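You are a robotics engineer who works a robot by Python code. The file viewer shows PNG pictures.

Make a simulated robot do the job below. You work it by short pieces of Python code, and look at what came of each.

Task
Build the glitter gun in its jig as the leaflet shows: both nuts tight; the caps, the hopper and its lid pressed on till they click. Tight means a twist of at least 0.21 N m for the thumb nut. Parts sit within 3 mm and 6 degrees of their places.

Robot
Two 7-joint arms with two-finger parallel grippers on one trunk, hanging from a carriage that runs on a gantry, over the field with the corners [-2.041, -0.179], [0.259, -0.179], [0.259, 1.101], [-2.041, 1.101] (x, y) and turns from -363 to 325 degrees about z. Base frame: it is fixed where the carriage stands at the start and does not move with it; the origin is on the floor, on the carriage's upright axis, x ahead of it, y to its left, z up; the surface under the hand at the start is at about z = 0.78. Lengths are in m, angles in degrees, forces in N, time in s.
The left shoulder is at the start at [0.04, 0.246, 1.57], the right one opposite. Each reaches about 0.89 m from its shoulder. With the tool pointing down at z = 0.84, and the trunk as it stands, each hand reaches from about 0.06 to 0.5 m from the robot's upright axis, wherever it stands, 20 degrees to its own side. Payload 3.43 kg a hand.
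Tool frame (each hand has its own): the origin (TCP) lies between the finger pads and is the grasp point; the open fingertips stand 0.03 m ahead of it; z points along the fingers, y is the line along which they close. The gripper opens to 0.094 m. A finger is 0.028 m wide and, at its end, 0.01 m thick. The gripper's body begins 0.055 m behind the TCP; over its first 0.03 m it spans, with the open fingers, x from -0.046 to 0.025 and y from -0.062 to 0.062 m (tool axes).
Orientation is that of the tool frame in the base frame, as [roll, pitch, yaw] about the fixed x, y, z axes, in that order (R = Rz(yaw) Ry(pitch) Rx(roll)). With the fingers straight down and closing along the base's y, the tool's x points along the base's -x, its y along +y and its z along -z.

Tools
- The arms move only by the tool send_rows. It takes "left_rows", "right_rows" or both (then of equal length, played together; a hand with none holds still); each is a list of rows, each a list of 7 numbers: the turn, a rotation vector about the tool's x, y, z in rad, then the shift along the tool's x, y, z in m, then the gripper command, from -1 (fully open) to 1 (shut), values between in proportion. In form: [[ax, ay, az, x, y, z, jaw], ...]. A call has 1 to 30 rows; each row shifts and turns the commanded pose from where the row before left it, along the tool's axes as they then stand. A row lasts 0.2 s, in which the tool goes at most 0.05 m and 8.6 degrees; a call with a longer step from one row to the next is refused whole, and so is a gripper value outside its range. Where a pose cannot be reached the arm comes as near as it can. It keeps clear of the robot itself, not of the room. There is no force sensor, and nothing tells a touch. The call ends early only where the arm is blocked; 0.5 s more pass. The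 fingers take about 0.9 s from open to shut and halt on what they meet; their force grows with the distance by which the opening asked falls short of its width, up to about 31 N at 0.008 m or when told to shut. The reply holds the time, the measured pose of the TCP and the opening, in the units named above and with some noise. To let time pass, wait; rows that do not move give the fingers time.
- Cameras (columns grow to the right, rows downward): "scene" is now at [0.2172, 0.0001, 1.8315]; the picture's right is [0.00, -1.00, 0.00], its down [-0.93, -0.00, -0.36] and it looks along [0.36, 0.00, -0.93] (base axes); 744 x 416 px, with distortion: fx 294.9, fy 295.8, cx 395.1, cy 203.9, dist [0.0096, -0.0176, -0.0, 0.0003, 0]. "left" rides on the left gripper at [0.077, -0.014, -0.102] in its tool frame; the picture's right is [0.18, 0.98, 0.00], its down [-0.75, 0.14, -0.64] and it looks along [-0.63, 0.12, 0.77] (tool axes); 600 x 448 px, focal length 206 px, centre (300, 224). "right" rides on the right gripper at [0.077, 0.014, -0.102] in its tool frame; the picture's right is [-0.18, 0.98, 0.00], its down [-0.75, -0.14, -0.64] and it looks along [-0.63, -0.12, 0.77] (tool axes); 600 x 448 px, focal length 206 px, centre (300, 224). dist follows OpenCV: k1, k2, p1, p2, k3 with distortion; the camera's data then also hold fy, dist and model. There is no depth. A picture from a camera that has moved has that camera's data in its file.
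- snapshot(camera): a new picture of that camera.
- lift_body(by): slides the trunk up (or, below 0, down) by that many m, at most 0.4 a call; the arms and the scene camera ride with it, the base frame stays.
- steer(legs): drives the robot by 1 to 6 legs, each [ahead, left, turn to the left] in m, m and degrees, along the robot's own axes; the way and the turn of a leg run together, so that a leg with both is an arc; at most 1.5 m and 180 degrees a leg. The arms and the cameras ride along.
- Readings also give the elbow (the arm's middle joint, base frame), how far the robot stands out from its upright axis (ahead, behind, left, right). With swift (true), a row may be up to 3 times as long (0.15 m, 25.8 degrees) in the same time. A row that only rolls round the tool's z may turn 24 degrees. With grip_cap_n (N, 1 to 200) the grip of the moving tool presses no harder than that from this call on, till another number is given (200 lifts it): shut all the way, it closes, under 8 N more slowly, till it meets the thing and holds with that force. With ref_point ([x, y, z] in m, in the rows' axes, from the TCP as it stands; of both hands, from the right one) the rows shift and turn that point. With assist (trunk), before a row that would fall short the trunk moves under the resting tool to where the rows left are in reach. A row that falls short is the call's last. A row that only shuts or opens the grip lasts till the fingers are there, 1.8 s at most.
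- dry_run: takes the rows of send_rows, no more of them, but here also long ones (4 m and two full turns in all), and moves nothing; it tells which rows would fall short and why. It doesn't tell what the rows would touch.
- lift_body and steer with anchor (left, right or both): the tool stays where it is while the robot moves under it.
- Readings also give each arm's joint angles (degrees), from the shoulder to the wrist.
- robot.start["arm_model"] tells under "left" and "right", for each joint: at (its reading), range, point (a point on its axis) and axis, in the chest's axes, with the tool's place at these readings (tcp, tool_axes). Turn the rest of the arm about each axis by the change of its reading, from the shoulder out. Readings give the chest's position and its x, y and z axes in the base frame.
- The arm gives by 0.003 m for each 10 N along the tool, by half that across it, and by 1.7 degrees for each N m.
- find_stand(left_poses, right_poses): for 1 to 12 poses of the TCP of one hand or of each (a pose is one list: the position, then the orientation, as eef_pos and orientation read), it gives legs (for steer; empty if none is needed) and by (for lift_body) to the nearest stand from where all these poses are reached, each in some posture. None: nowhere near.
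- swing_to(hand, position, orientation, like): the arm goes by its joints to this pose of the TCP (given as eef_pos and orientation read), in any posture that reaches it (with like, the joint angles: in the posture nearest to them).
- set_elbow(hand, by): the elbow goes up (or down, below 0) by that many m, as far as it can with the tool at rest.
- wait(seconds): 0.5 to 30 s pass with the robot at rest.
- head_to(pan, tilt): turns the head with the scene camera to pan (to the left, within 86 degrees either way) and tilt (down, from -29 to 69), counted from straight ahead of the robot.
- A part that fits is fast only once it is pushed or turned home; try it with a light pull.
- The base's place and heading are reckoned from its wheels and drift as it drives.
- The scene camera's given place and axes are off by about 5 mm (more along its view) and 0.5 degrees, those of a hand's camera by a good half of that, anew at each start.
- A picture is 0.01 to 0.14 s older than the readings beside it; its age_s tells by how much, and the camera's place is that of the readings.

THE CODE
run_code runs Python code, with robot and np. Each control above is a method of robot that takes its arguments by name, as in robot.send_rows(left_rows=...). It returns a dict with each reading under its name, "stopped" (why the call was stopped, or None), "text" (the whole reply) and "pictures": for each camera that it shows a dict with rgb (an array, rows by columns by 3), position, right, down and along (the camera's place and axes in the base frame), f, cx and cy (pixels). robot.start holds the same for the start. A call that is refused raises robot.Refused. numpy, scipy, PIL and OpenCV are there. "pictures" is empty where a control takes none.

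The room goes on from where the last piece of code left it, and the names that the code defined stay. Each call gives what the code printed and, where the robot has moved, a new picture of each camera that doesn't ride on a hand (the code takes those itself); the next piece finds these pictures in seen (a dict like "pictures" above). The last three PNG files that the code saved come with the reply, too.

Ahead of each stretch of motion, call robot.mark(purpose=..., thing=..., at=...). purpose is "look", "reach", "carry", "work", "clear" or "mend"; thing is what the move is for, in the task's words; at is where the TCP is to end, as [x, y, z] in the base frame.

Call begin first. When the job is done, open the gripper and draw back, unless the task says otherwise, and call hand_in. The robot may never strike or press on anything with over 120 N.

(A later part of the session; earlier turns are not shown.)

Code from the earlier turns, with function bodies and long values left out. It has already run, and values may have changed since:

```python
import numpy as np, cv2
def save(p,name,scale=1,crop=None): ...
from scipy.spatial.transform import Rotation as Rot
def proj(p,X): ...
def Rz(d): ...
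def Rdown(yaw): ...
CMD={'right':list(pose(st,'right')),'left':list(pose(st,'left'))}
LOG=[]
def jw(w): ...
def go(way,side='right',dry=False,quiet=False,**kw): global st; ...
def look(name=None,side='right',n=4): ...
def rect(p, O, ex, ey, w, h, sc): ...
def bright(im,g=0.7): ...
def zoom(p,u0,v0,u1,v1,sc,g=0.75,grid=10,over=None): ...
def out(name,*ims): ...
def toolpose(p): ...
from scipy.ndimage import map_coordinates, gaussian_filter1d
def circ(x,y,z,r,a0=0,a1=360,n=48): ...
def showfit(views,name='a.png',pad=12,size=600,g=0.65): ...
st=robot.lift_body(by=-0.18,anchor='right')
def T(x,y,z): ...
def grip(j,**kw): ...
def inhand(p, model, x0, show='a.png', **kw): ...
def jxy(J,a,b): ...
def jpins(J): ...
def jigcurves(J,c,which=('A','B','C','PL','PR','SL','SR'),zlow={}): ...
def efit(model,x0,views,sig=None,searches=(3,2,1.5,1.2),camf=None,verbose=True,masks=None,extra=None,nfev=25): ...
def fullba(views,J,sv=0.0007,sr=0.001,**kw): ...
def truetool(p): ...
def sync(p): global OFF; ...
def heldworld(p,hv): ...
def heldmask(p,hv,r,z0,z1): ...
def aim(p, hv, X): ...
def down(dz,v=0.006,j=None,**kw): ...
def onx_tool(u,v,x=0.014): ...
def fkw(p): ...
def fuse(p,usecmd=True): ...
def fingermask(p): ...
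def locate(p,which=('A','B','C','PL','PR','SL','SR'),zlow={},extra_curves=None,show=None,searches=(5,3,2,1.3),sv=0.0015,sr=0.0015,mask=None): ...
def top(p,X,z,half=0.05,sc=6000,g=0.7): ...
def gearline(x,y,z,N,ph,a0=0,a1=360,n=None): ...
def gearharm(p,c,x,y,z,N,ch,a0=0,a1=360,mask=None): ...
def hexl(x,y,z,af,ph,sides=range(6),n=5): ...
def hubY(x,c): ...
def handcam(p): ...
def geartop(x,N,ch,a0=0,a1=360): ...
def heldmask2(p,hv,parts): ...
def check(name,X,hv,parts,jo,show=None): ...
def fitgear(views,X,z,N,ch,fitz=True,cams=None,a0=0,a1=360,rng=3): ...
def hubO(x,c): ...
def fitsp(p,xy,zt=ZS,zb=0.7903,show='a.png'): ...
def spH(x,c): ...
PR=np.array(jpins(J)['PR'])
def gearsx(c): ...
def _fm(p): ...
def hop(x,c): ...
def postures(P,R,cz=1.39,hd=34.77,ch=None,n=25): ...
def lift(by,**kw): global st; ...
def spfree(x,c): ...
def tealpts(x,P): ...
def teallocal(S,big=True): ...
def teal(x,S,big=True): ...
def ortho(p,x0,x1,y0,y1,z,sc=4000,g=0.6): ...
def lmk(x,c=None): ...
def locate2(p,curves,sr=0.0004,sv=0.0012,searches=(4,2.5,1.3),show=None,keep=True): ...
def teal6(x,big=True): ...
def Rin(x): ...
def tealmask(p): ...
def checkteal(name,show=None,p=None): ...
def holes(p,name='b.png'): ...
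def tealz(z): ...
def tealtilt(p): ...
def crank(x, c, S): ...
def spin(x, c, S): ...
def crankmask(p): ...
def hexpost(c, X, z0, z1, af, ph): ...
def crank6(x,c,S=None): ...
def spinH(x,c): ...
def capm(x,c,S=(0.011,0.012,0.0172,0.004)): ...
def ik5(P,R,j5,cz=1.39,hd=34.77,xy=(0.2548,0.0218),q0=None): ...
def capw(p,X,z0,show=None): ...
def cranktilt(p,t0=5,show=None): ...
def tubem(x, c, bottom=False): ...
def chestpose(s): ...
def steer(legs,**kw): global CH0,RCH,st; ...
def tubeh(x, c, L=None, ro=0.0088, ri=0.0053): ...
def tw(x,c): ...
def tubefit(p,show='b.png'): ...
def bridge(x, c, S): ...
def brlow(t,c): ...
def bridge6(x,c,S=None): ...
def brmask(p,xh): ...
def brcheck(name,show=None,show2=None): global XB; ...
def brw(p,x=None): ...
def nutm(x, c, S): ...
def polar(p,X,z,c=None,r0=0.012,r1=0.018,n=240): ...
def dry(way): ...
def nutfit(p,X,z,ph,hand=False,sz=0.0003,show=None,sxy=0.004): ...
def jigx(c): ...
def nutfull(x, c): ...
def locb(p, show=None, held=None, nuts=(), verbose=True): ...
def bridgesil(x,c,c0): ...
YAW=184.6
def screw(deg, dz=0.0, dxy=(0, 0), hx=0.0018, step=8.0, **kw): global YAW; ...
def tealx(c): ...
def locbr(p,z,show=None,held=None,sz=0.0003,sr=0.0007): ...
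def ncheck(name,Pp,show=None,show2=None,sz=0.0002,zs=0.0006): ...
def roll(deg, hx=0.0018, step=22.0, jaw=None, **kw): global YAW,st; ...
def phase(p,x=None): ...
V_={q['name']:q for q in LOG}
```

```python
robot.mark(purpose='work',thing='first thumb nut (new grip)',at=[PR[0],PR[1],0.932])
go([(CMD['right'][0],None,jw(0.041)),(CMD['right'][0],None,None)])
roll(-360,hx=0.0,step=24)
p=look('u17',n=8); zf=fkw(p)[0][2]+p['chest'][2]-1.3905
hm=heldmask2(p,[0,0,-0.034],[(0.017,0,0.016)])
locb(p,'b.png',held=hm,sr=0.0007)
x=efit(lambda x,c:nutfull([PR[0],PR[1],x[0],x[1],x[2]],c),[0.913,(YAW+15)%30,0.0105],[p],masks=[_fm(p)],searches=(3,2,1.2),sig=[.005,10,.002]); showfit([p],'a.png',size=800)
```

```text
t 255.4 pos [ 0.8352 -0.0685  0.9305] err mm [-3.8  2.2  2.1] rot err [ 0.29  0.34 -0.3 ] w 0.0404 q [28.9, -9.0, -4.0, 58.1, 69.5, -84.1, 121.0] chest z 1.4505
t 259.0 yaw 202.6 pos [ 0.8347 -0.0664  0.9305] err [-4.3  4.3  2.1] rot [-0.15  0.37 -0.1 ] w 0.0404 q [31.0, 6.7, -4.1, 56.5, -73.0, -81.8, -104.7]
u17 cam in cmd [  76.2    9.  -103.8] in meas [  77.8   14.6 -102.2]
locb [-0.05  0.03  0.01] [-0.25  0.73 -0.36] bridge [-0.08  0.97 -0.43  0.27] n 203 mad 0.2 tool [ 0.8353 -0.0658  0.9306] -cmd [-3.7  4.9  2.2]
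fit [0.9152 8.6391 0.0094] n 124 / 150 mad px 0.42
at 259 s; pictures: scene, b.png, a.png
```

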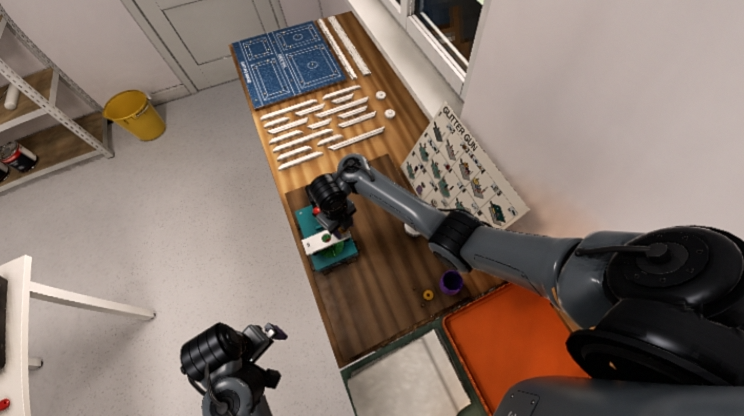

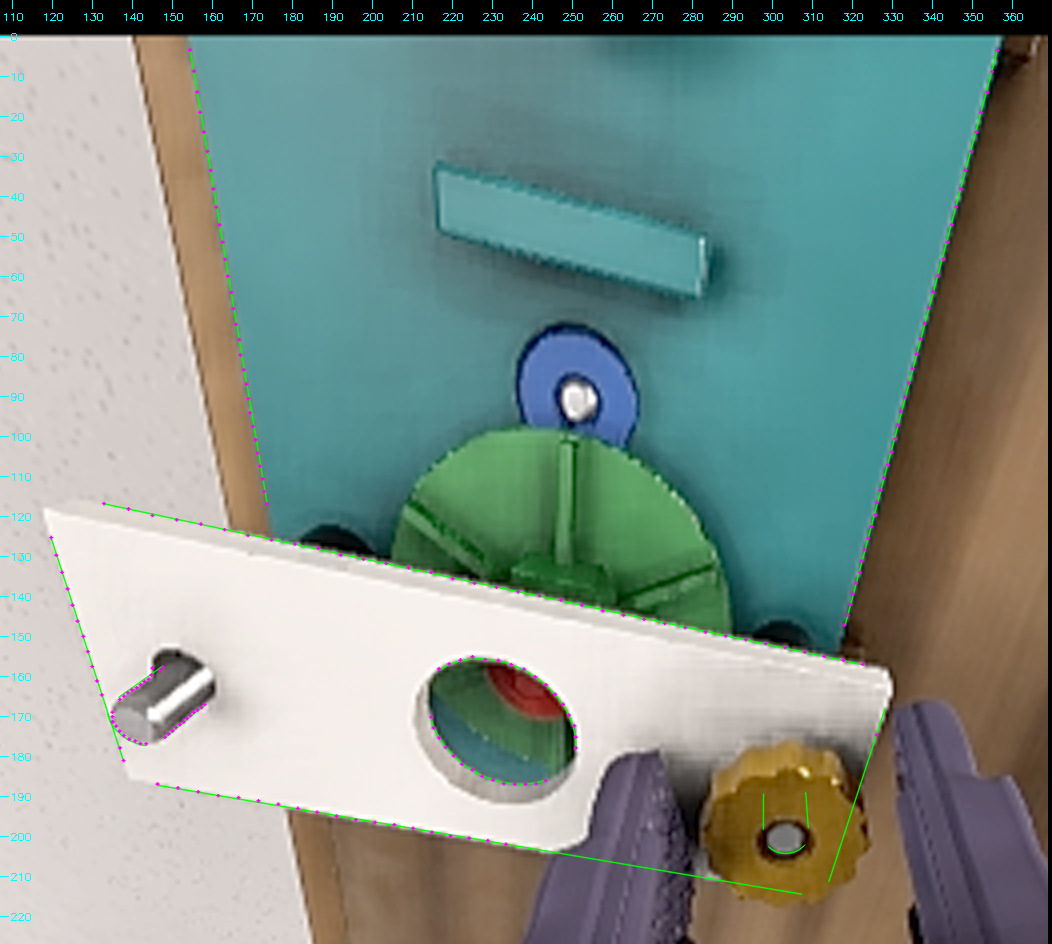

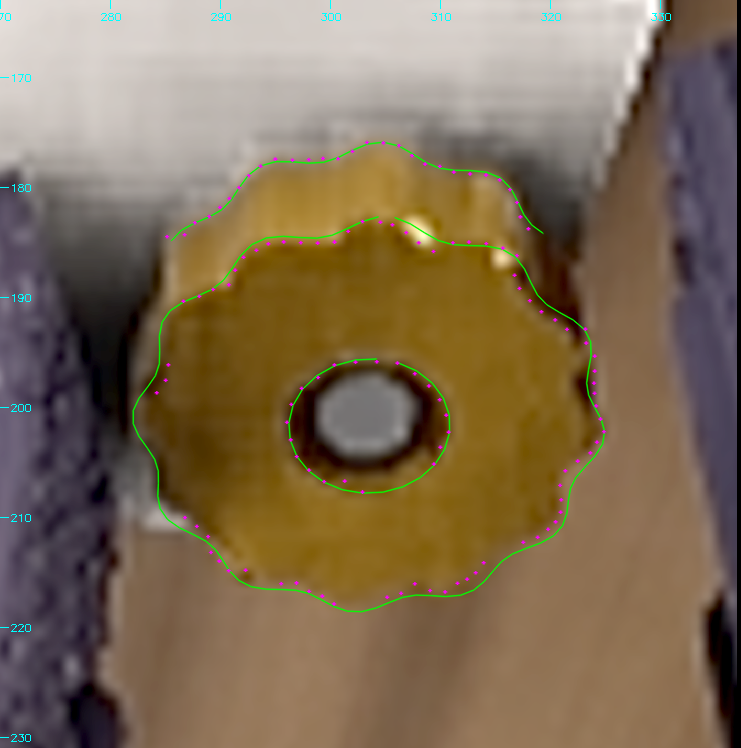

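```python
NS_=[0.01405,0.00055,0.005]
robot.mark(purpose='work',thing='first thumb nut',at=[PR[0],PR[1],0.928])
grip(1.0)
down(0.0015)
xn=np.array([0.0,-0.0002,-0.0155,15.0]); NT=0.015
def posttop(p,x):
    # post's end face against the nut's bore, in the hand frame: height of the post's end above the nut's top
    z=inhand(p,lambda h,c:[circ(x[0],x[1],x[2]+h[0],h[1],n=24)],[-0.001,0.003],masks=[_fm(p)],searches=(1.5,1.0),sig=[.005,.0003],show=None,verbose=False)
    print('   post end above nut top mm',round(z[0]*1e3,2),'r',round(z[1]*1e3,2),'n',efit.n); return z[0]
p,d=ncheck('u18',PR,None,None,zs=0.001); posttop(p,p['nut']); print(phase(p))
roll(130,hx=0.0,step=16.5)
p,d=ncheck('u19',PR,None,'a.png',zs=0.001); posttop(p,p['nut']); print(phase(p))
V_={q['name']:q for q in LOG}
out('b.png',*[zoom(V_[n],275,165,335,225,12,g=0.6) for n in('u18','u19')])
```

```text
t 260.2 pos [ 0.8346 -0.0663  0.9305] err mm [-4.4  4.4  2.1] rot err [-0.15  0.37 -0.2 ] w 0.0283 q [31.0, 6.7, -4.2, 56.5, -73.0, -81.8, -104.7] chest z 1.4491
t 260.5 pos [ 0.8346 -0.0663  0.9305] err mm [-4.4  4.4  3.6] rot err [-0.15  0.37 -0.1 ] w 0.0283 q [31.0, 6.7, -4.2, 56.4, -72.9, -81.8, -104.7] chest z 1.4492
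u18 cam in cmd [  76.2    8.9 -105.3] in meas [  77.9   14.6 -102.2]
u18 nut [ 0.0003  0.0001 -0.0157 17.0576] n 64 mad 0.17
z est 0.9302 0.9305 0.9309
locbr [-0.    0.   -0.02] [-0.31  1.07 -0.44] n 100 mad 0.16 tool [ 0.8353 -0.0653  0.9305] -cmd [-3.7  5.5  3.6]
nut bottom - post top [ -0.06  -0.01 -13.77] yaw -157.57 rot-cmd [-0.27  0.32 -0.17]
   post end above nut top mm -1.33 r 2.95 n 24
[(np.float64(14.7), np.float64(3.0)), (np.float64(3.6), np.float64(8.5))]
t 262.5 yaw 72.6 pos [ 0.8336 -0.0686  0.9305] err [-5.4  2.1  3.6] rot [0.09 0.29 0.1 ] w 0.0283 q [19.7, -0.8, -0.2, 72.0, -16.3, -91.7, -31.1]
u19 cam in cmd [  76.2   19.9 -106.3] in meas [  76.6   14.8 -102.6]
u19 nut [-0.0004 -0.     -0.0155 16.1277] n 74 mad 0.39
z est 0.9306 0.9305 0.9315
locbr [-0.01  0.    0.01] [ 0.84  2.3  -2.28] n 36 mad 0.17 tool [ 0.8344 -0.0657  0.9293] -cmd [-4.6  5.1  2.4]
nut bottom - post top [ -0.6   -0.34 -14.76] yaw 72.74 rot-cmd [0.14 0.06 0.14]
   post end above nut top mm -0.3 r 3.18 n 24
[(np.float64(16.8), np.float64(18.9)), (np.float64(15.4), np.float64(6.1))]
at 263 s; pictures: scene, a.png, b.png
```

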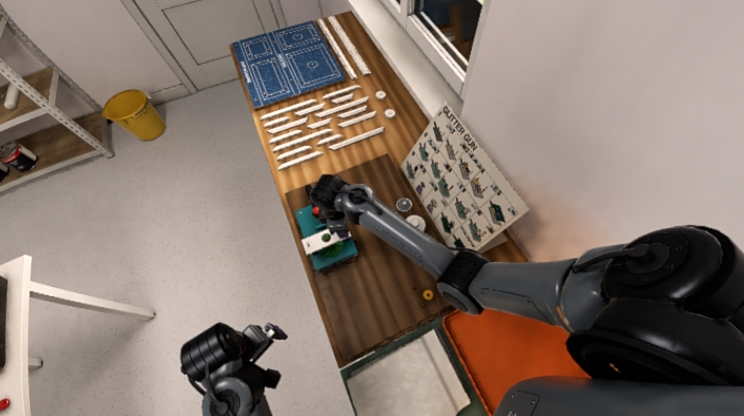

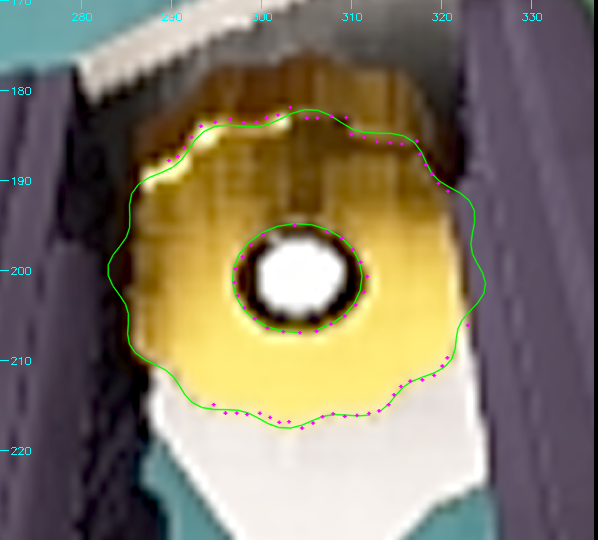

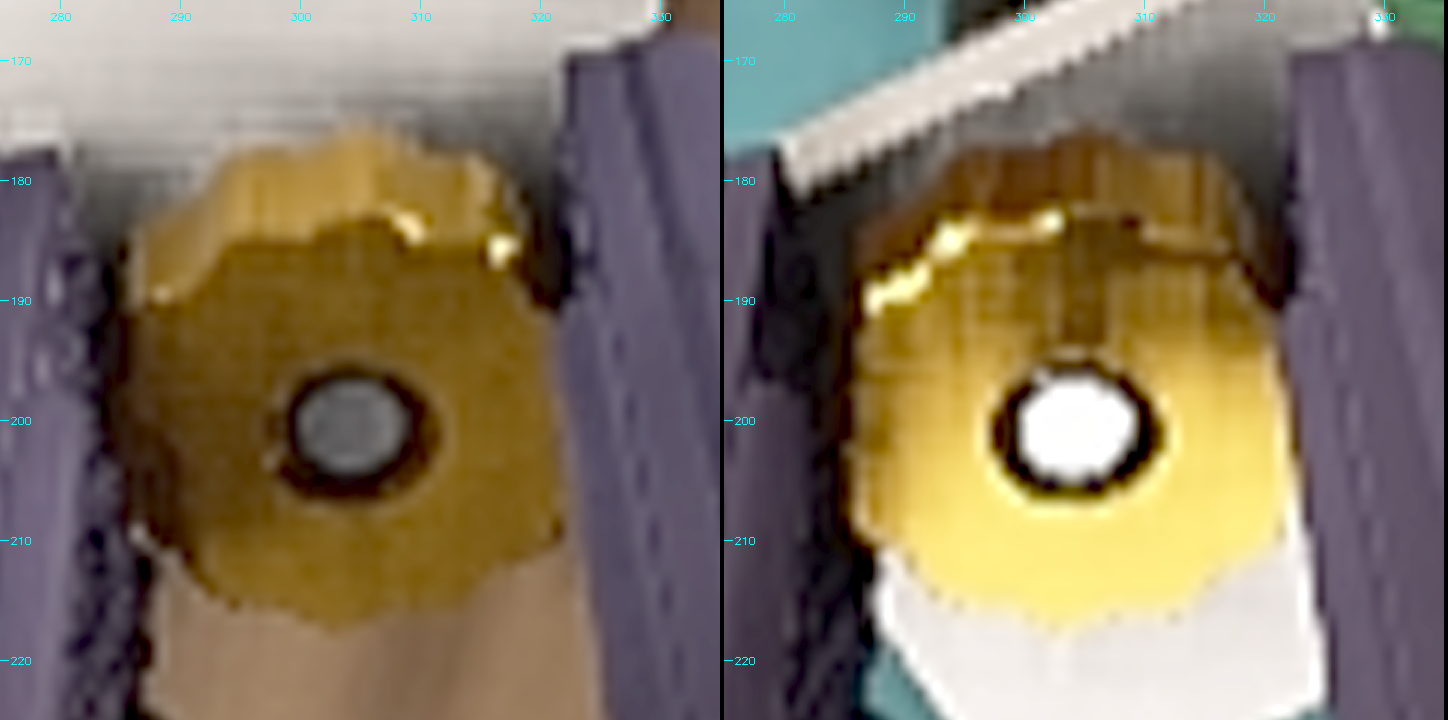

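```python
roll(230,hx=0.0,step=16.5)
p,d=ncheck('u20',PR,None,'a.png',zs=0.001); posttop(p,p['nut']); print(phase(p))
V_={q['name']:q for q in LOG}
out('b.png',*[zoom(V_[n],275,165,335,225,12,g=0.6) for n in('u18','u20')])
```

```text
t 265.7 yaw -157.4 pos [ 0.8346 -0.0664  0.9283] err [-4.4  4.3  1.4] rot [ 0.12  0.48 -0.2 ] w 0.0283 q [29.0, -9.3, -3.4, 57.6, 69.5, -83.4, 120.7]
u20 cam in cmd [  74.1   10.6 -102.7] in meas [  75.9   15.5 -101.9]
u20 nut [ 0.     -0.0001 -0.0157 16.4519] n 70 mad 0.31
z est 0.9287 0.9283 0.9283
locbr [ 0.04 -0.01  0.08] [-0.2   2.44  1.1 ] n 90 mad 0.36 tool [ 0.834  -0.0655  0.9294] -cmd [-5.   5.2  2.5]
nut bottom - post top [ -1.16   0.2  -14.83] yaw -157.57 rot-cmd [ 0.11  0.38 -0.17]
   post end above nut top mm 0.07 r 2.91 n 22
[(np.float64(14.9), np.float64(3.0)), (np.float64(3.0), np.float64(9.5))]
at 266 s; pictures: scene, a.png, b.png
```

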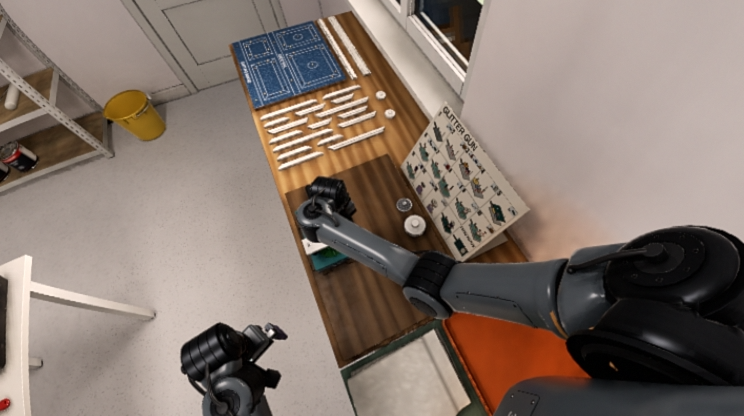

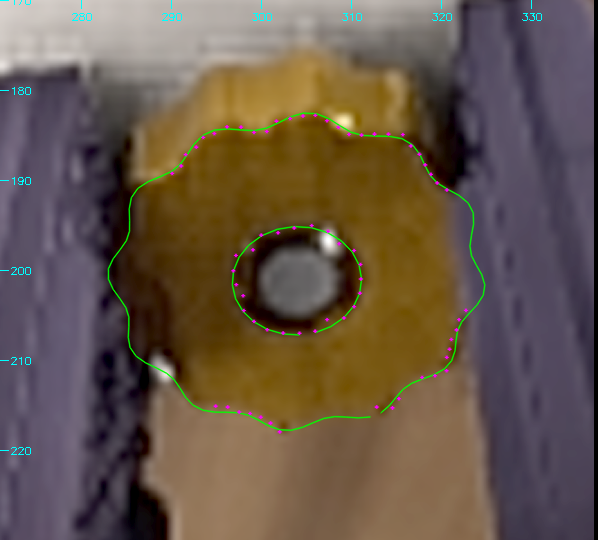

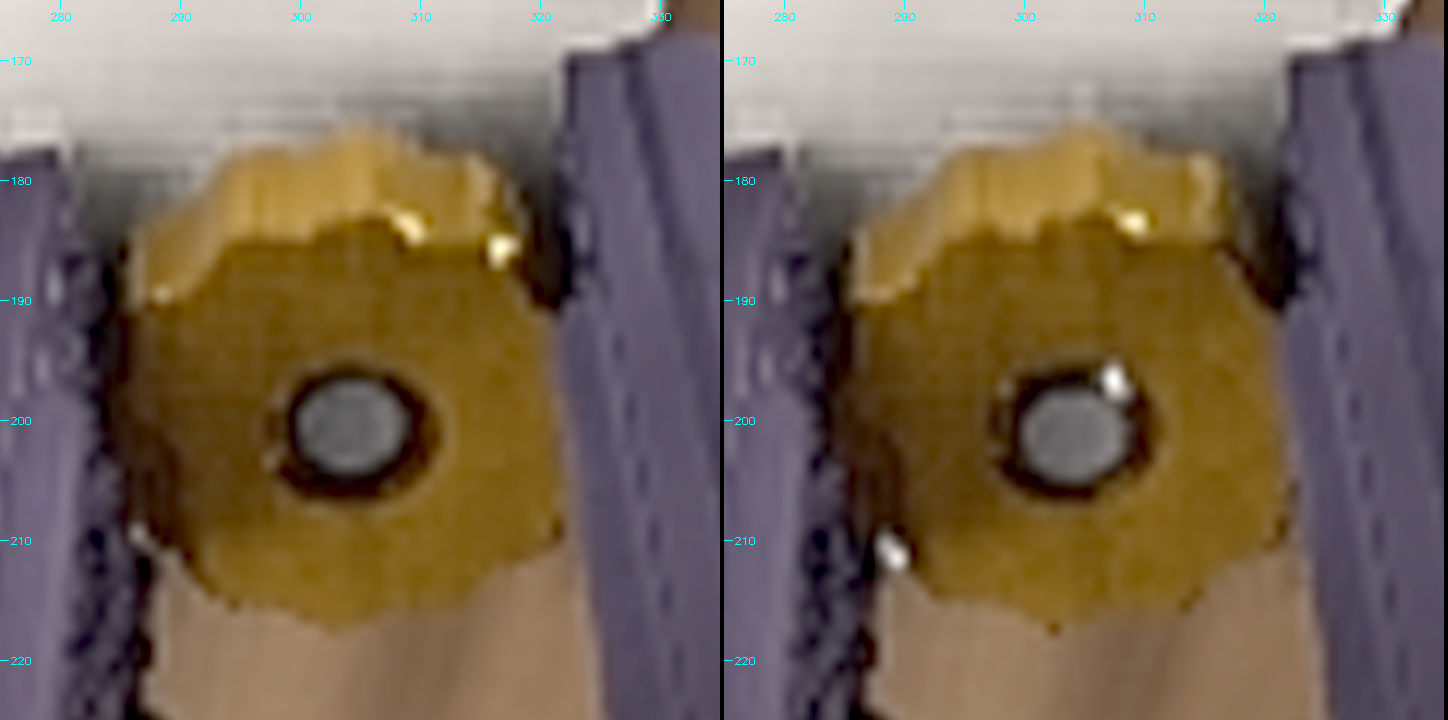

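```python
def regrip(back=360,dz=0.001):
    go([(CMD['right'][0],None,jw(0.041)),(CMD['right'][0],None,None)],quiet=True)
    roll(-back,hx=0.0,step=24)
    grip(1.0,quiet=True)
def nlook(name,Pp,show2=None):
    p=look(name,n=8); x_=nutfit(p,xn[:2],xn[2],xn[3],hand=True,sz=0.0003,sxy=0.001,show=show2); p['nut']=x_
    p['pt']=posttop(p,x_); print('   phase',[(float(a),float(b)) for a,b in phase(p)],'z meas',p['meas'][0][2],'cam',round(toolpose(p)[0][2],4),'yaw err',round(np.degrees(Rot.from_matrix(toolpose(p)[1]@p['cmd'][1].T).as_rotvec())[2],2)); return p
regrip()
p0=nlook('u21',PR)
down(0.001,quiet=True)
roll(346,hx=0.0,step=21.7); p1=nlook('u22',PR)
roll(14,hx=0.0); p2=nlook('u23',PR)
out('b.png',*[zoom(q,278,168,330,222,10,g=0.6) for q in(p0,p1,p2)])
```

```text
t 270.3 yaw 202.6 pos [ 0.8351 -0.0686  0.93  ] err [-3.9  2.1  3.1] rot [-0.12  0.28 -0.1 ] w 0.0403 q [31.3, 7.4, -5.4, 56.0, -73.3, -80.5, -103.8]
u21 cam in cmd [  74.5   10.2 -103.3] in meas [  76.9   15.7 -101.9]
u21 nut [ 0.0001 -0.0001 -0.0159 15.921 ] n 73 mad 0.27
   post end above nut top mm 0.03 r 2.92 n 23
   phase [(10.3, 3.0), (2.4, 9.3)] z meas 0.9287 cam 0.9288 yaw err -0.09
t 275.3 yaw -143.4 pos [ 0.835  -0.0674  0.9293] err [-4.   3.3  3.4] rot [ 0.   0.  -0.2] w 0.0285 q [29.1, -10.0, -2.2, 57.5, 70.1, -82.0, 105.3]
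u22 cam in cmd [  77.    10.7 -103.3] in meas [ 78.3  15.5 -99.9]
u22 nut [-0.0002 -0.     -0.0156 16.4751] n 64 mad 0.24
   post end above nut top mm 0.91 r 2.92 n 24
   phase [(10.3, 7.2), (0.4, 7.1)] z meas 0.9293 cam 0.9274 yaw err -0.18
t 275.8 yaw -157.4 pos [ 0.835  -0.0675  0.9292] err [-4.   3.2  3.3] rot [ 0.09  0.04 -0.2 ] w 0.0285 q [28.8, -9.5, -3.1, 58.0, 69.8, -82.8, 120.1]
u23 cam in cmd [  75.8   10.4 -103.5] in meas [  78.3   14.5 -100.2]
u23 nut [-0.0002 -0.     -0.0157 16.1307] n 72 mad 0.32
   post end above nut top mm 1.07 r 2.92 n 22
   phase [(4.7, 0.2), (0.8, 7.9)] z meas 0.9292 cam 0.9275 yaw err -0.17
at 276 s; pictures: scene, b.png
```

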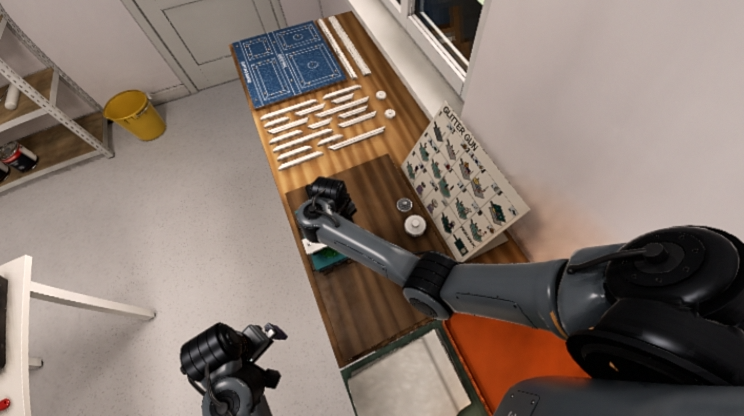

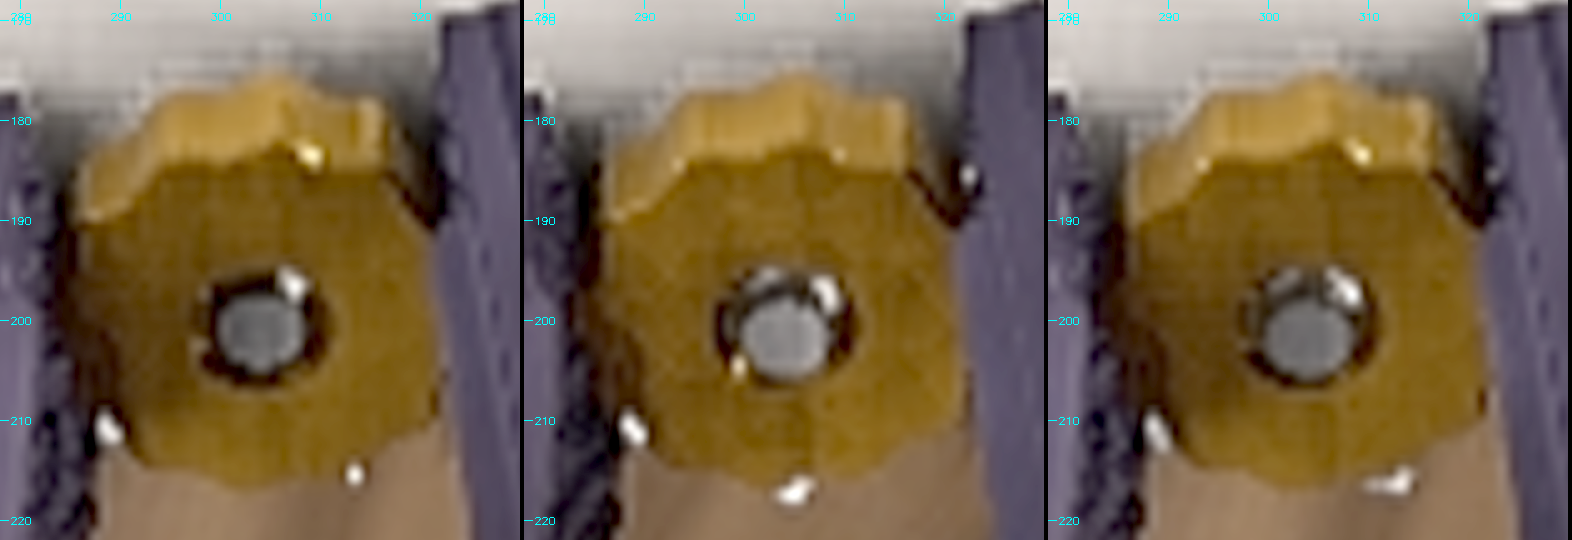

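```python
regrip()
p0=nlook('u24',PR)
down(0.001,quiet=True)
roll(166,hx=0.0,step=21); p1=nlook('u25',PR)
out('b.png',*[zoom(q,278,168,330,222,10,g=0.6) for q in(p0,p1)])
```

```text
t 280.2 yaw 202.6 pos [ 0.8357 -0.0686  0.9287] err [-3.3  2.1  2.8] rot [0.07 0.35 0.1 ] w 0.0405 q [31.6, 7.7, -6.1, 55.7, -73.8, -79.7, -103.1]
u24 cam in cmd [  75.2    8.8 -103.1] in meas [  77.9   13.3 -101.7]
u24 nut [-0.0011 -0.     -0.0159 16.6203] n 74 mad 0.27
   post end above nut top mm 1.02 r 2.95 n 22
   phase [(7.6, 3.8), (3.9, 9.7)] z meas 0.9278 cam 0.9278 yaw err 0.16
t 283.4 yaw 36.599999999999994 pos [ 0.8351 -0.0674  0.9278] err [-3.9  3.3  2.9] rot [ 0.22  0.04 -0.1 ] w 0.0286 q [19.3, -1.3, -2.9, 72.0, -0.5, -91.4, -7.9]
u25 cam in cmd [  77.    19.2 -104.7] in meas [  75.7   14.5 -101.9]
u25 nut [-0.0009  0.     -0.016  17.0756] n 76 mad 0.29
   post end above nut top mm 1.6 r 2.92 n 24
   phase [(14.3, 15.7), (3.8, 3.2)] z meas 0.9278 cam 0.9277 yaw err -0.08
at 283 s; pictures: scene, b.png
```

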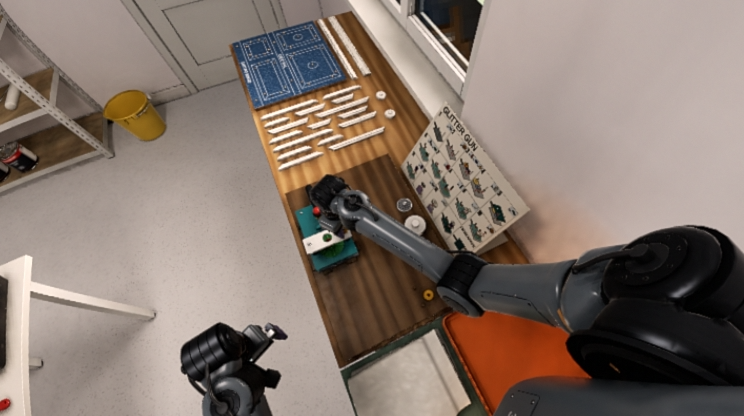

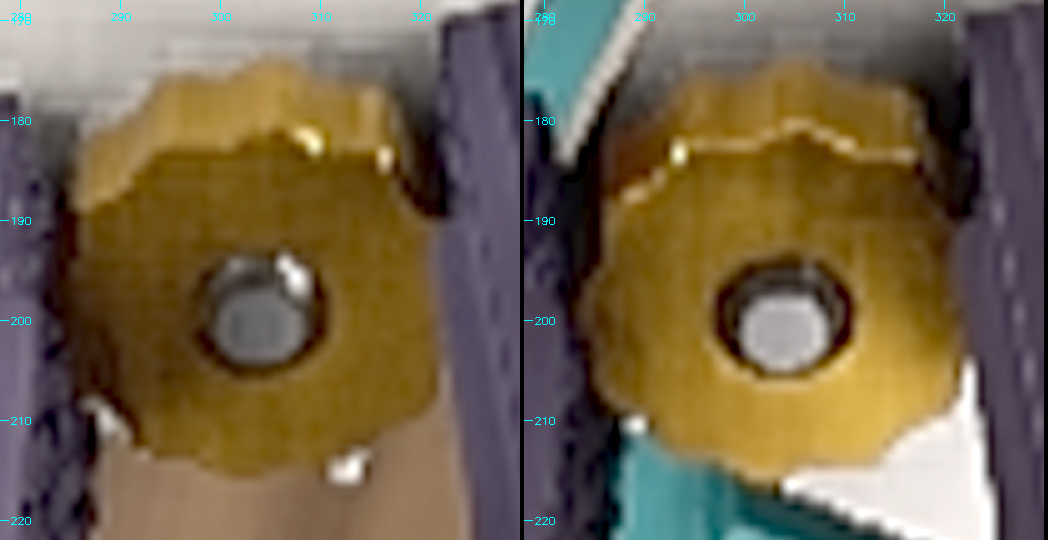

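```python
roll(104,hx=-0.0008,step=17.5); p1=nlook('u26',PR)
ok=abs(p1['nut'][3]-16.5)<2.5 and abs(st['right_gripper_width']-0.0285)<0.0005
ps_=[p1]
if ok:
    roll(90+12,hx=-0.0008,step=17.1); p2=nlook('u27',PR); ps_.append(p2)
out('b.png',*[zoom(q,278,168,330,222,10,g=0.6) for q in ps_])
```

```text
t 285.0 yaw -67.4 pos [ 0.8357 -0.0675  0.9281] err [-3.   4.5  3.2] rot [ 0.09  0.04 -0.1 ] w 0.0286 q [23.6, -4.6, -8.6, 65.5, 49.1, -89.2, 52.9]
u26 cam in cmd [  83.3   13.8 -104. ] in meas [  78.2   14.7 -100.7]
u26 nut [-0.001  -0.     -0.0162 15.0742] n 80 mad 0.25
   post end above nut top mm -0.56 r 2.96 n 13
   phase [(15.1, 17.9), (14.4, 8.1)] z meas 0.9281 cam 0.9268 yaw err -0.09
t 286.6 yaw -169.4 pos [ 0.8334 -0.0672  0.9283] err [-4.2  4.2  3.4] rot [ 0.12 -0.08  0.  ] w 0.0286 q [28.8, -9.9, -2.5, 58.0, 70.6, -82.2, 130.9]
u27 cam in cmd [  75.8   10.4 -103.5] in meas [  79.3   15.  -100. ]
u27 nut [-0.0012 -0.0001 -0.0164 15.1746] n 77 mad 0.39
   post end above nut top mm -1.87 r 3.3 n 17
   phase [(15.4, 8.0), (0.8, 4.8)] z meas 0.9283 cam 0.9265 yaw err -0.06
at 287 s; pictures: scene, b.png
```

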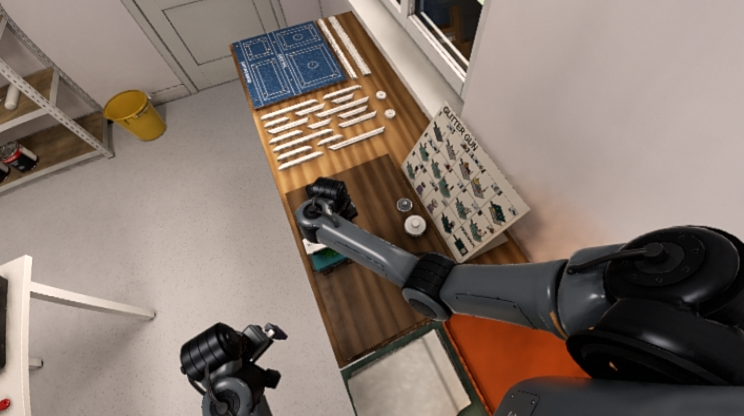

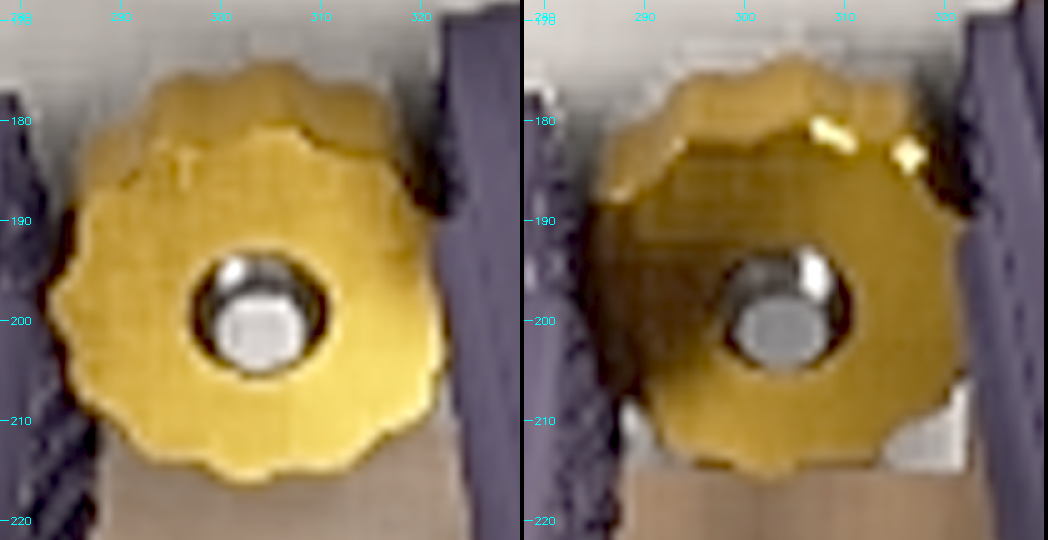

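```python
PT0=0.0022
def posttop(p,x):
    z=inhand(p,lambda h,c:[circ(x[0],x[1],x[2]+h[0],h[1],n=24)],[PT0,0.00292],masks=[_fm(p)],searches=(1.2,1.0),sig=[.005,.0002],show=None,verbose=False)
    print('   post end above nut top mm',round(z[0]*1e3,2),'r',round(z[1]*1e3,2),'n',efit.n); return z[0]
V_={q['name']:q for q in LOG}
for n in('u26','u27'): posttop(V_[n],V_[n]['nut'])
def nphase(p):
    best=None
    for ph in (1,8.5,16,23.5):
        x=efit(lambda x,c:nutm([*p['nut'][:3],x[0]],c,NS_)[:1],[ph],[p],camf=lambda x,i,p:handcam(p),masks=[_fm(p)],searches=(1.5,1.2),verbose=False)
        if best is None or efit.cost<best[0]: best=(efit.cost,x[0]%30)
    return round(best[1],1)
print([nphase(V_[n]) for n in('u22','u23','u24','u25','u26','u27')])
regrip()
p0=nlook('u28',PR); ph0=nphase(p0); ps_=[p0]
down(0.0007,quiet=True)
for i in range(4):
    roll(76 if i<3 else 104,hx=float(p0['nut'][0]),step=19 if i<3 else 17.5); q=nlook('u29%d'%i,PR); ph=nphase(q); ps_.append(q); print('phase',ph0,ph); PT0=max(PT0,min(q['pt'],0.005))
    if abs((ph-16+15)%30-15)>3 or abs(st['right_gripper_width']-0.0285)>0.0005: break
out('b.png',*[zoom(q,278,168,330,222,7,g=0.6) for q in ps_[-4:]])
```

```text
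post end above nut top mm 1.92 r 2.91 n 24
   post end above nut top mm 2.35 r 2.87 n 23
[np.float64(16.7), np.float64(15.8), np.float64(17.0), np.float64(17.1), np.float64(15.4), np.float64(15.3)]
t 291.1 yaw 190.6 pos [ 0.8343 -0.0684  0.9275] err [-3.3  3.   2.6] rot [-0.25  0.26  0.  ] w 0.0405 q [31.3, 7.5, -6.0, 55.9, -73.1, -80.1, -91.8]
u28 cam in cmd [  75.8   10.5 -104.5] in meas [  77.8   14.6 -102.5]
u28 nut [-0.0014  0.0001 -0.0163 17.2485] n 79 mad 0.46
   post end above nut top mm 2.42 r 2.87 n 23
   phase [(14.0, 8.5), (2.6, 10.1)] z meas 0.9274 cam 0.9279 yaw err 0.15
t 294.0 yaw 114.6 pos [ 0.8326 -0.066   0.9268] err [-5.7  3.9  2.6] rot [0.06 0.36 0.2 ] w 0.0287 q [23.0, 0.8, 2.5, 66.8, -42.8, -90.1, -49.6]
u290 cam in cmd [  72.3   17.1 -103.8] in meas [  77.8   14.3 -101.4]
u290 nut [-0.0022  0.0002 -0.0159 17.4966] n 73 mad 0.42
   post end above nut top mm 2.51 r 2.87 n 23
   phase [(20.7, 11.2), (27.3, 13.7)] z meas 0.9268 cam 0.9264 yaw err 0.07
phase 17.4 14.4
t 295.5 yaw 38.599999999999994 pos [ 0.8363 -0.0666  0.9277] err [-3.7  3.7  3.5] rot [ 0.09  0.2  -0.2 ] w 0.0291 q [19.7, -1.1, -2.0, 71.5, -6.3, -91.4, -5.0]
u291 cam in cmd [  78.2   20.5 -104.8] in meas [  77.8   15.4 -101.1]
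u291 nut [-0.0024  0.0003 -0.0152 23.3131] n 70 mad 0.39
   post end above nut top mm 2.32 r 2.86 n 24
   phase [(0.0, 13.5), (29.8, 8.1)] z meas 0.9277 cam 0.9269 yaw err -0.13
phase 17.4 4.1
at 296 s; pictures: scene, b.png
```

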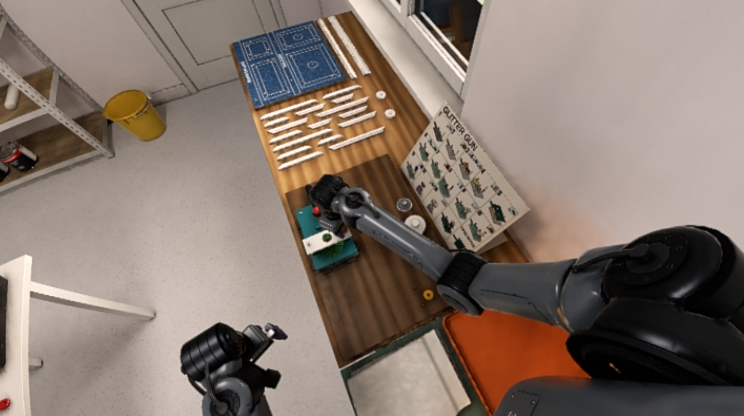

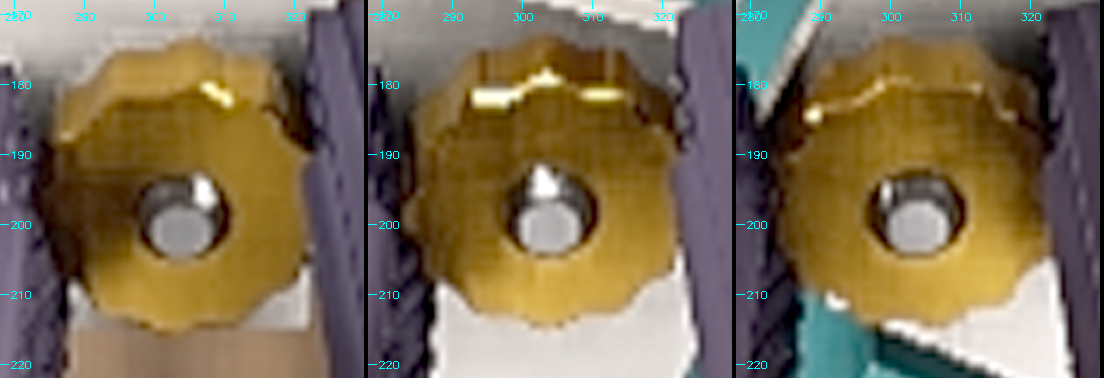

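```python
pa=q
go([(CMD['right'][0],None,1.0)],grip_cap_n=200)
pb=nlook('u30',PR)
roll(45,hx=-0.002,step=7.5); pc=nlook('u31',PR)
print([nphase(z) for z in(pa,pb,pc)])
ims=[]
for z in (V_['u27'],ps_[1],pa,pb,pc):
    c=handcam(z); Rt=toolpose(z)[1]; yw=np.arctan2(-Rt[1,0],-Rt[0,0]); ex=Rz(-np.degrees(yw))@[1,0,0]; ey=Rz(-np.degrees(yw))@[0,-1,0]
    o=np.array([*z['nut'][:2],z['nut'][2]])-0.018*ex-0.018*ey
    im=bright(rect(c,o,ex,ey,0.036,0.036,8500),0.6).copy()
    for k in range(12): cv2.line(im,(int(153+135*np.cos(k*np.pi/6)),int(153+135*np.sin(k*np.pi/6))),(int(153+150*np.cos(k*np.pi/6)),int(153+150*np.sin(k*np.pi/6))),(255,0,0),1)
    ims.append(im)
out('b.png',*ims)
```

```text
t 296.2 pos [ 0.8363 -0.0666  0.9277] err mm [-3.7  3.7  3.5] rot err [ 0.02  0.14 -0.2 ] w 0.0289 q [19.7, -1.1, -2.1, 71.5, -6.3, -91.4, -4.9] chest z 1.4497
u30 cam in cmd [  78.1   20.6 -104.8] in meas [  77.7   15.3 -101.1]
u30 nut [-0.0023  0.0002 -0.0155 23.8949] n 79 mad 0.46
   post end above nut top mm 2.42 r 2.87 n 24
   phase [(30.0, 14.5), (0.1, 8.7)] z meas 0.9277 cam 0.9269 yaw err -0.15
t 297.8 yaw -6.400000000000006 pos [ 0.836  -0.0672  0.928 ] err [-4.4  4.5  3.8] rot [ 0.09 -0.11  0.4 ] w 0.0287 q [19.9, -1.8, -5.6, 71.0, 15.2, -91.0, 21.5]
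u31 cam in cmd [  81.7   17.2 -103.1] in meas [ 76.6  13.9 -99.4]
u31 nut [-0.0032 -0.     -0.0164 21.3462] n 74 mad 0.4
   post end above nut top mm 2.17 r 2.93 n 21
   phase [(21.7, 9.8), (6.0, 8.5)] z meas 0.928 cam 0.9255 yaw err 0.39
[np.float64(4.1), np.float64(3.2), np.float64(21.4)]
at 298 s; pictures: scene, b.png
```

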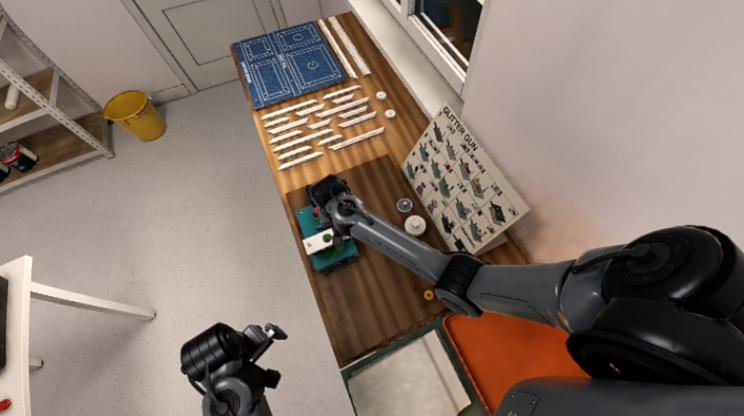

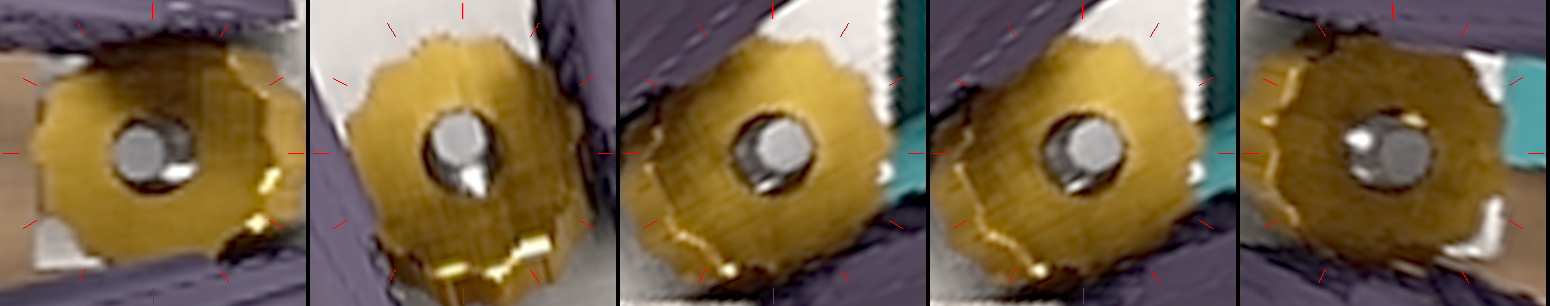

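```python
robot.mark(purpose='clear',thing='first thumb nut',at=[PR[0],PR[1],0.956])
P0=CMD['right'][0].copy()
go([(P0,None,jw(0.044)),(P0,None,None),(P0+[0,0,0.03],None,None,0.03)])
p=look('v0',n=8); locb(p,'b.png',nuts=[(PR,0.912)],sr=0.0007)
x=efit(lambda x,c:nutfull([PR[0],PR[1],x[0],x[1],0.0097],c),[0.911,14],[p],masks=[_fm(p)],searches=(3,2,1.2),sig=[.005,10])
N2=np.array([0.5740,-0.2218]); RN=Rdown(91.1); OFF=np.array([-0.003,0.003,0.003])
robot.mark(purpose='reach',thing='second thumb nut',at=[N2[0],N2[1],0.824])
way=[(T(0.775,-0.10,0.955),Rdown(17),None),(T(N2[0],N2[1]+0.003,0.87),RN,None)]
o=go(way+[(T(N2[0],N2[1],0.824),RN,None)],dry=True)
if 'every row' in o['text']:
    go(way); p=look('v1'); fuse(p); save(p,'h.png',2)
    x=nutfit(p,N2,0.8055,16.1,show='a.png')
```

```text
t 299.3 pos [ 0.8362 -0.0693  0.9572] err mm [-4.2  2.4  3. ] rot err [0.12 0.19 0.3 ] w 0.0436 q [19.9, -0.9, -6.6, 76.0, 15.8, -96.0, 21.9] chest z 1.4505
v0 cam in cmd [  80.5   17.4 -104. ] in meas [  76.4   16.  -100.7]
locb [0.04 0.02 0.19] [ 0.95 -0.41  0.99] bridge [-0.42 -1.1  -0.1   0.59] n 370 mad 0.18 tool [ 0.8381 -0.0676  0.9571] -cmd [-2.3  4.1  2.9]
fit [ 0.9111 17.4686] n 142 / 150 mad px 0.7
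15 rows: every row is in reach
t 302.5 pos [ 0.573  -0.2187  0.8719] err mm [-4.   3.1  4.9] rot err [-0.   0.1  0.1] w 0.0436 q [-30.3, 2.2, 3.4, 112.5, -26.5, -81.6, -41.8] chest z 1.4505
v1 cam in cmd [  73.5   17.5 -106.4] in meas [  76.6   13.9 -101.5]
fused [ 0.5732 -0.2183  0.8713] spread [0.5 0.6 0.7]
v1 nut [ 0.572  -0.2223  0.8053 15.7085] n 107 mad 0.18
at 302 s; pictures: scene, b.png, h.png, a.png
```

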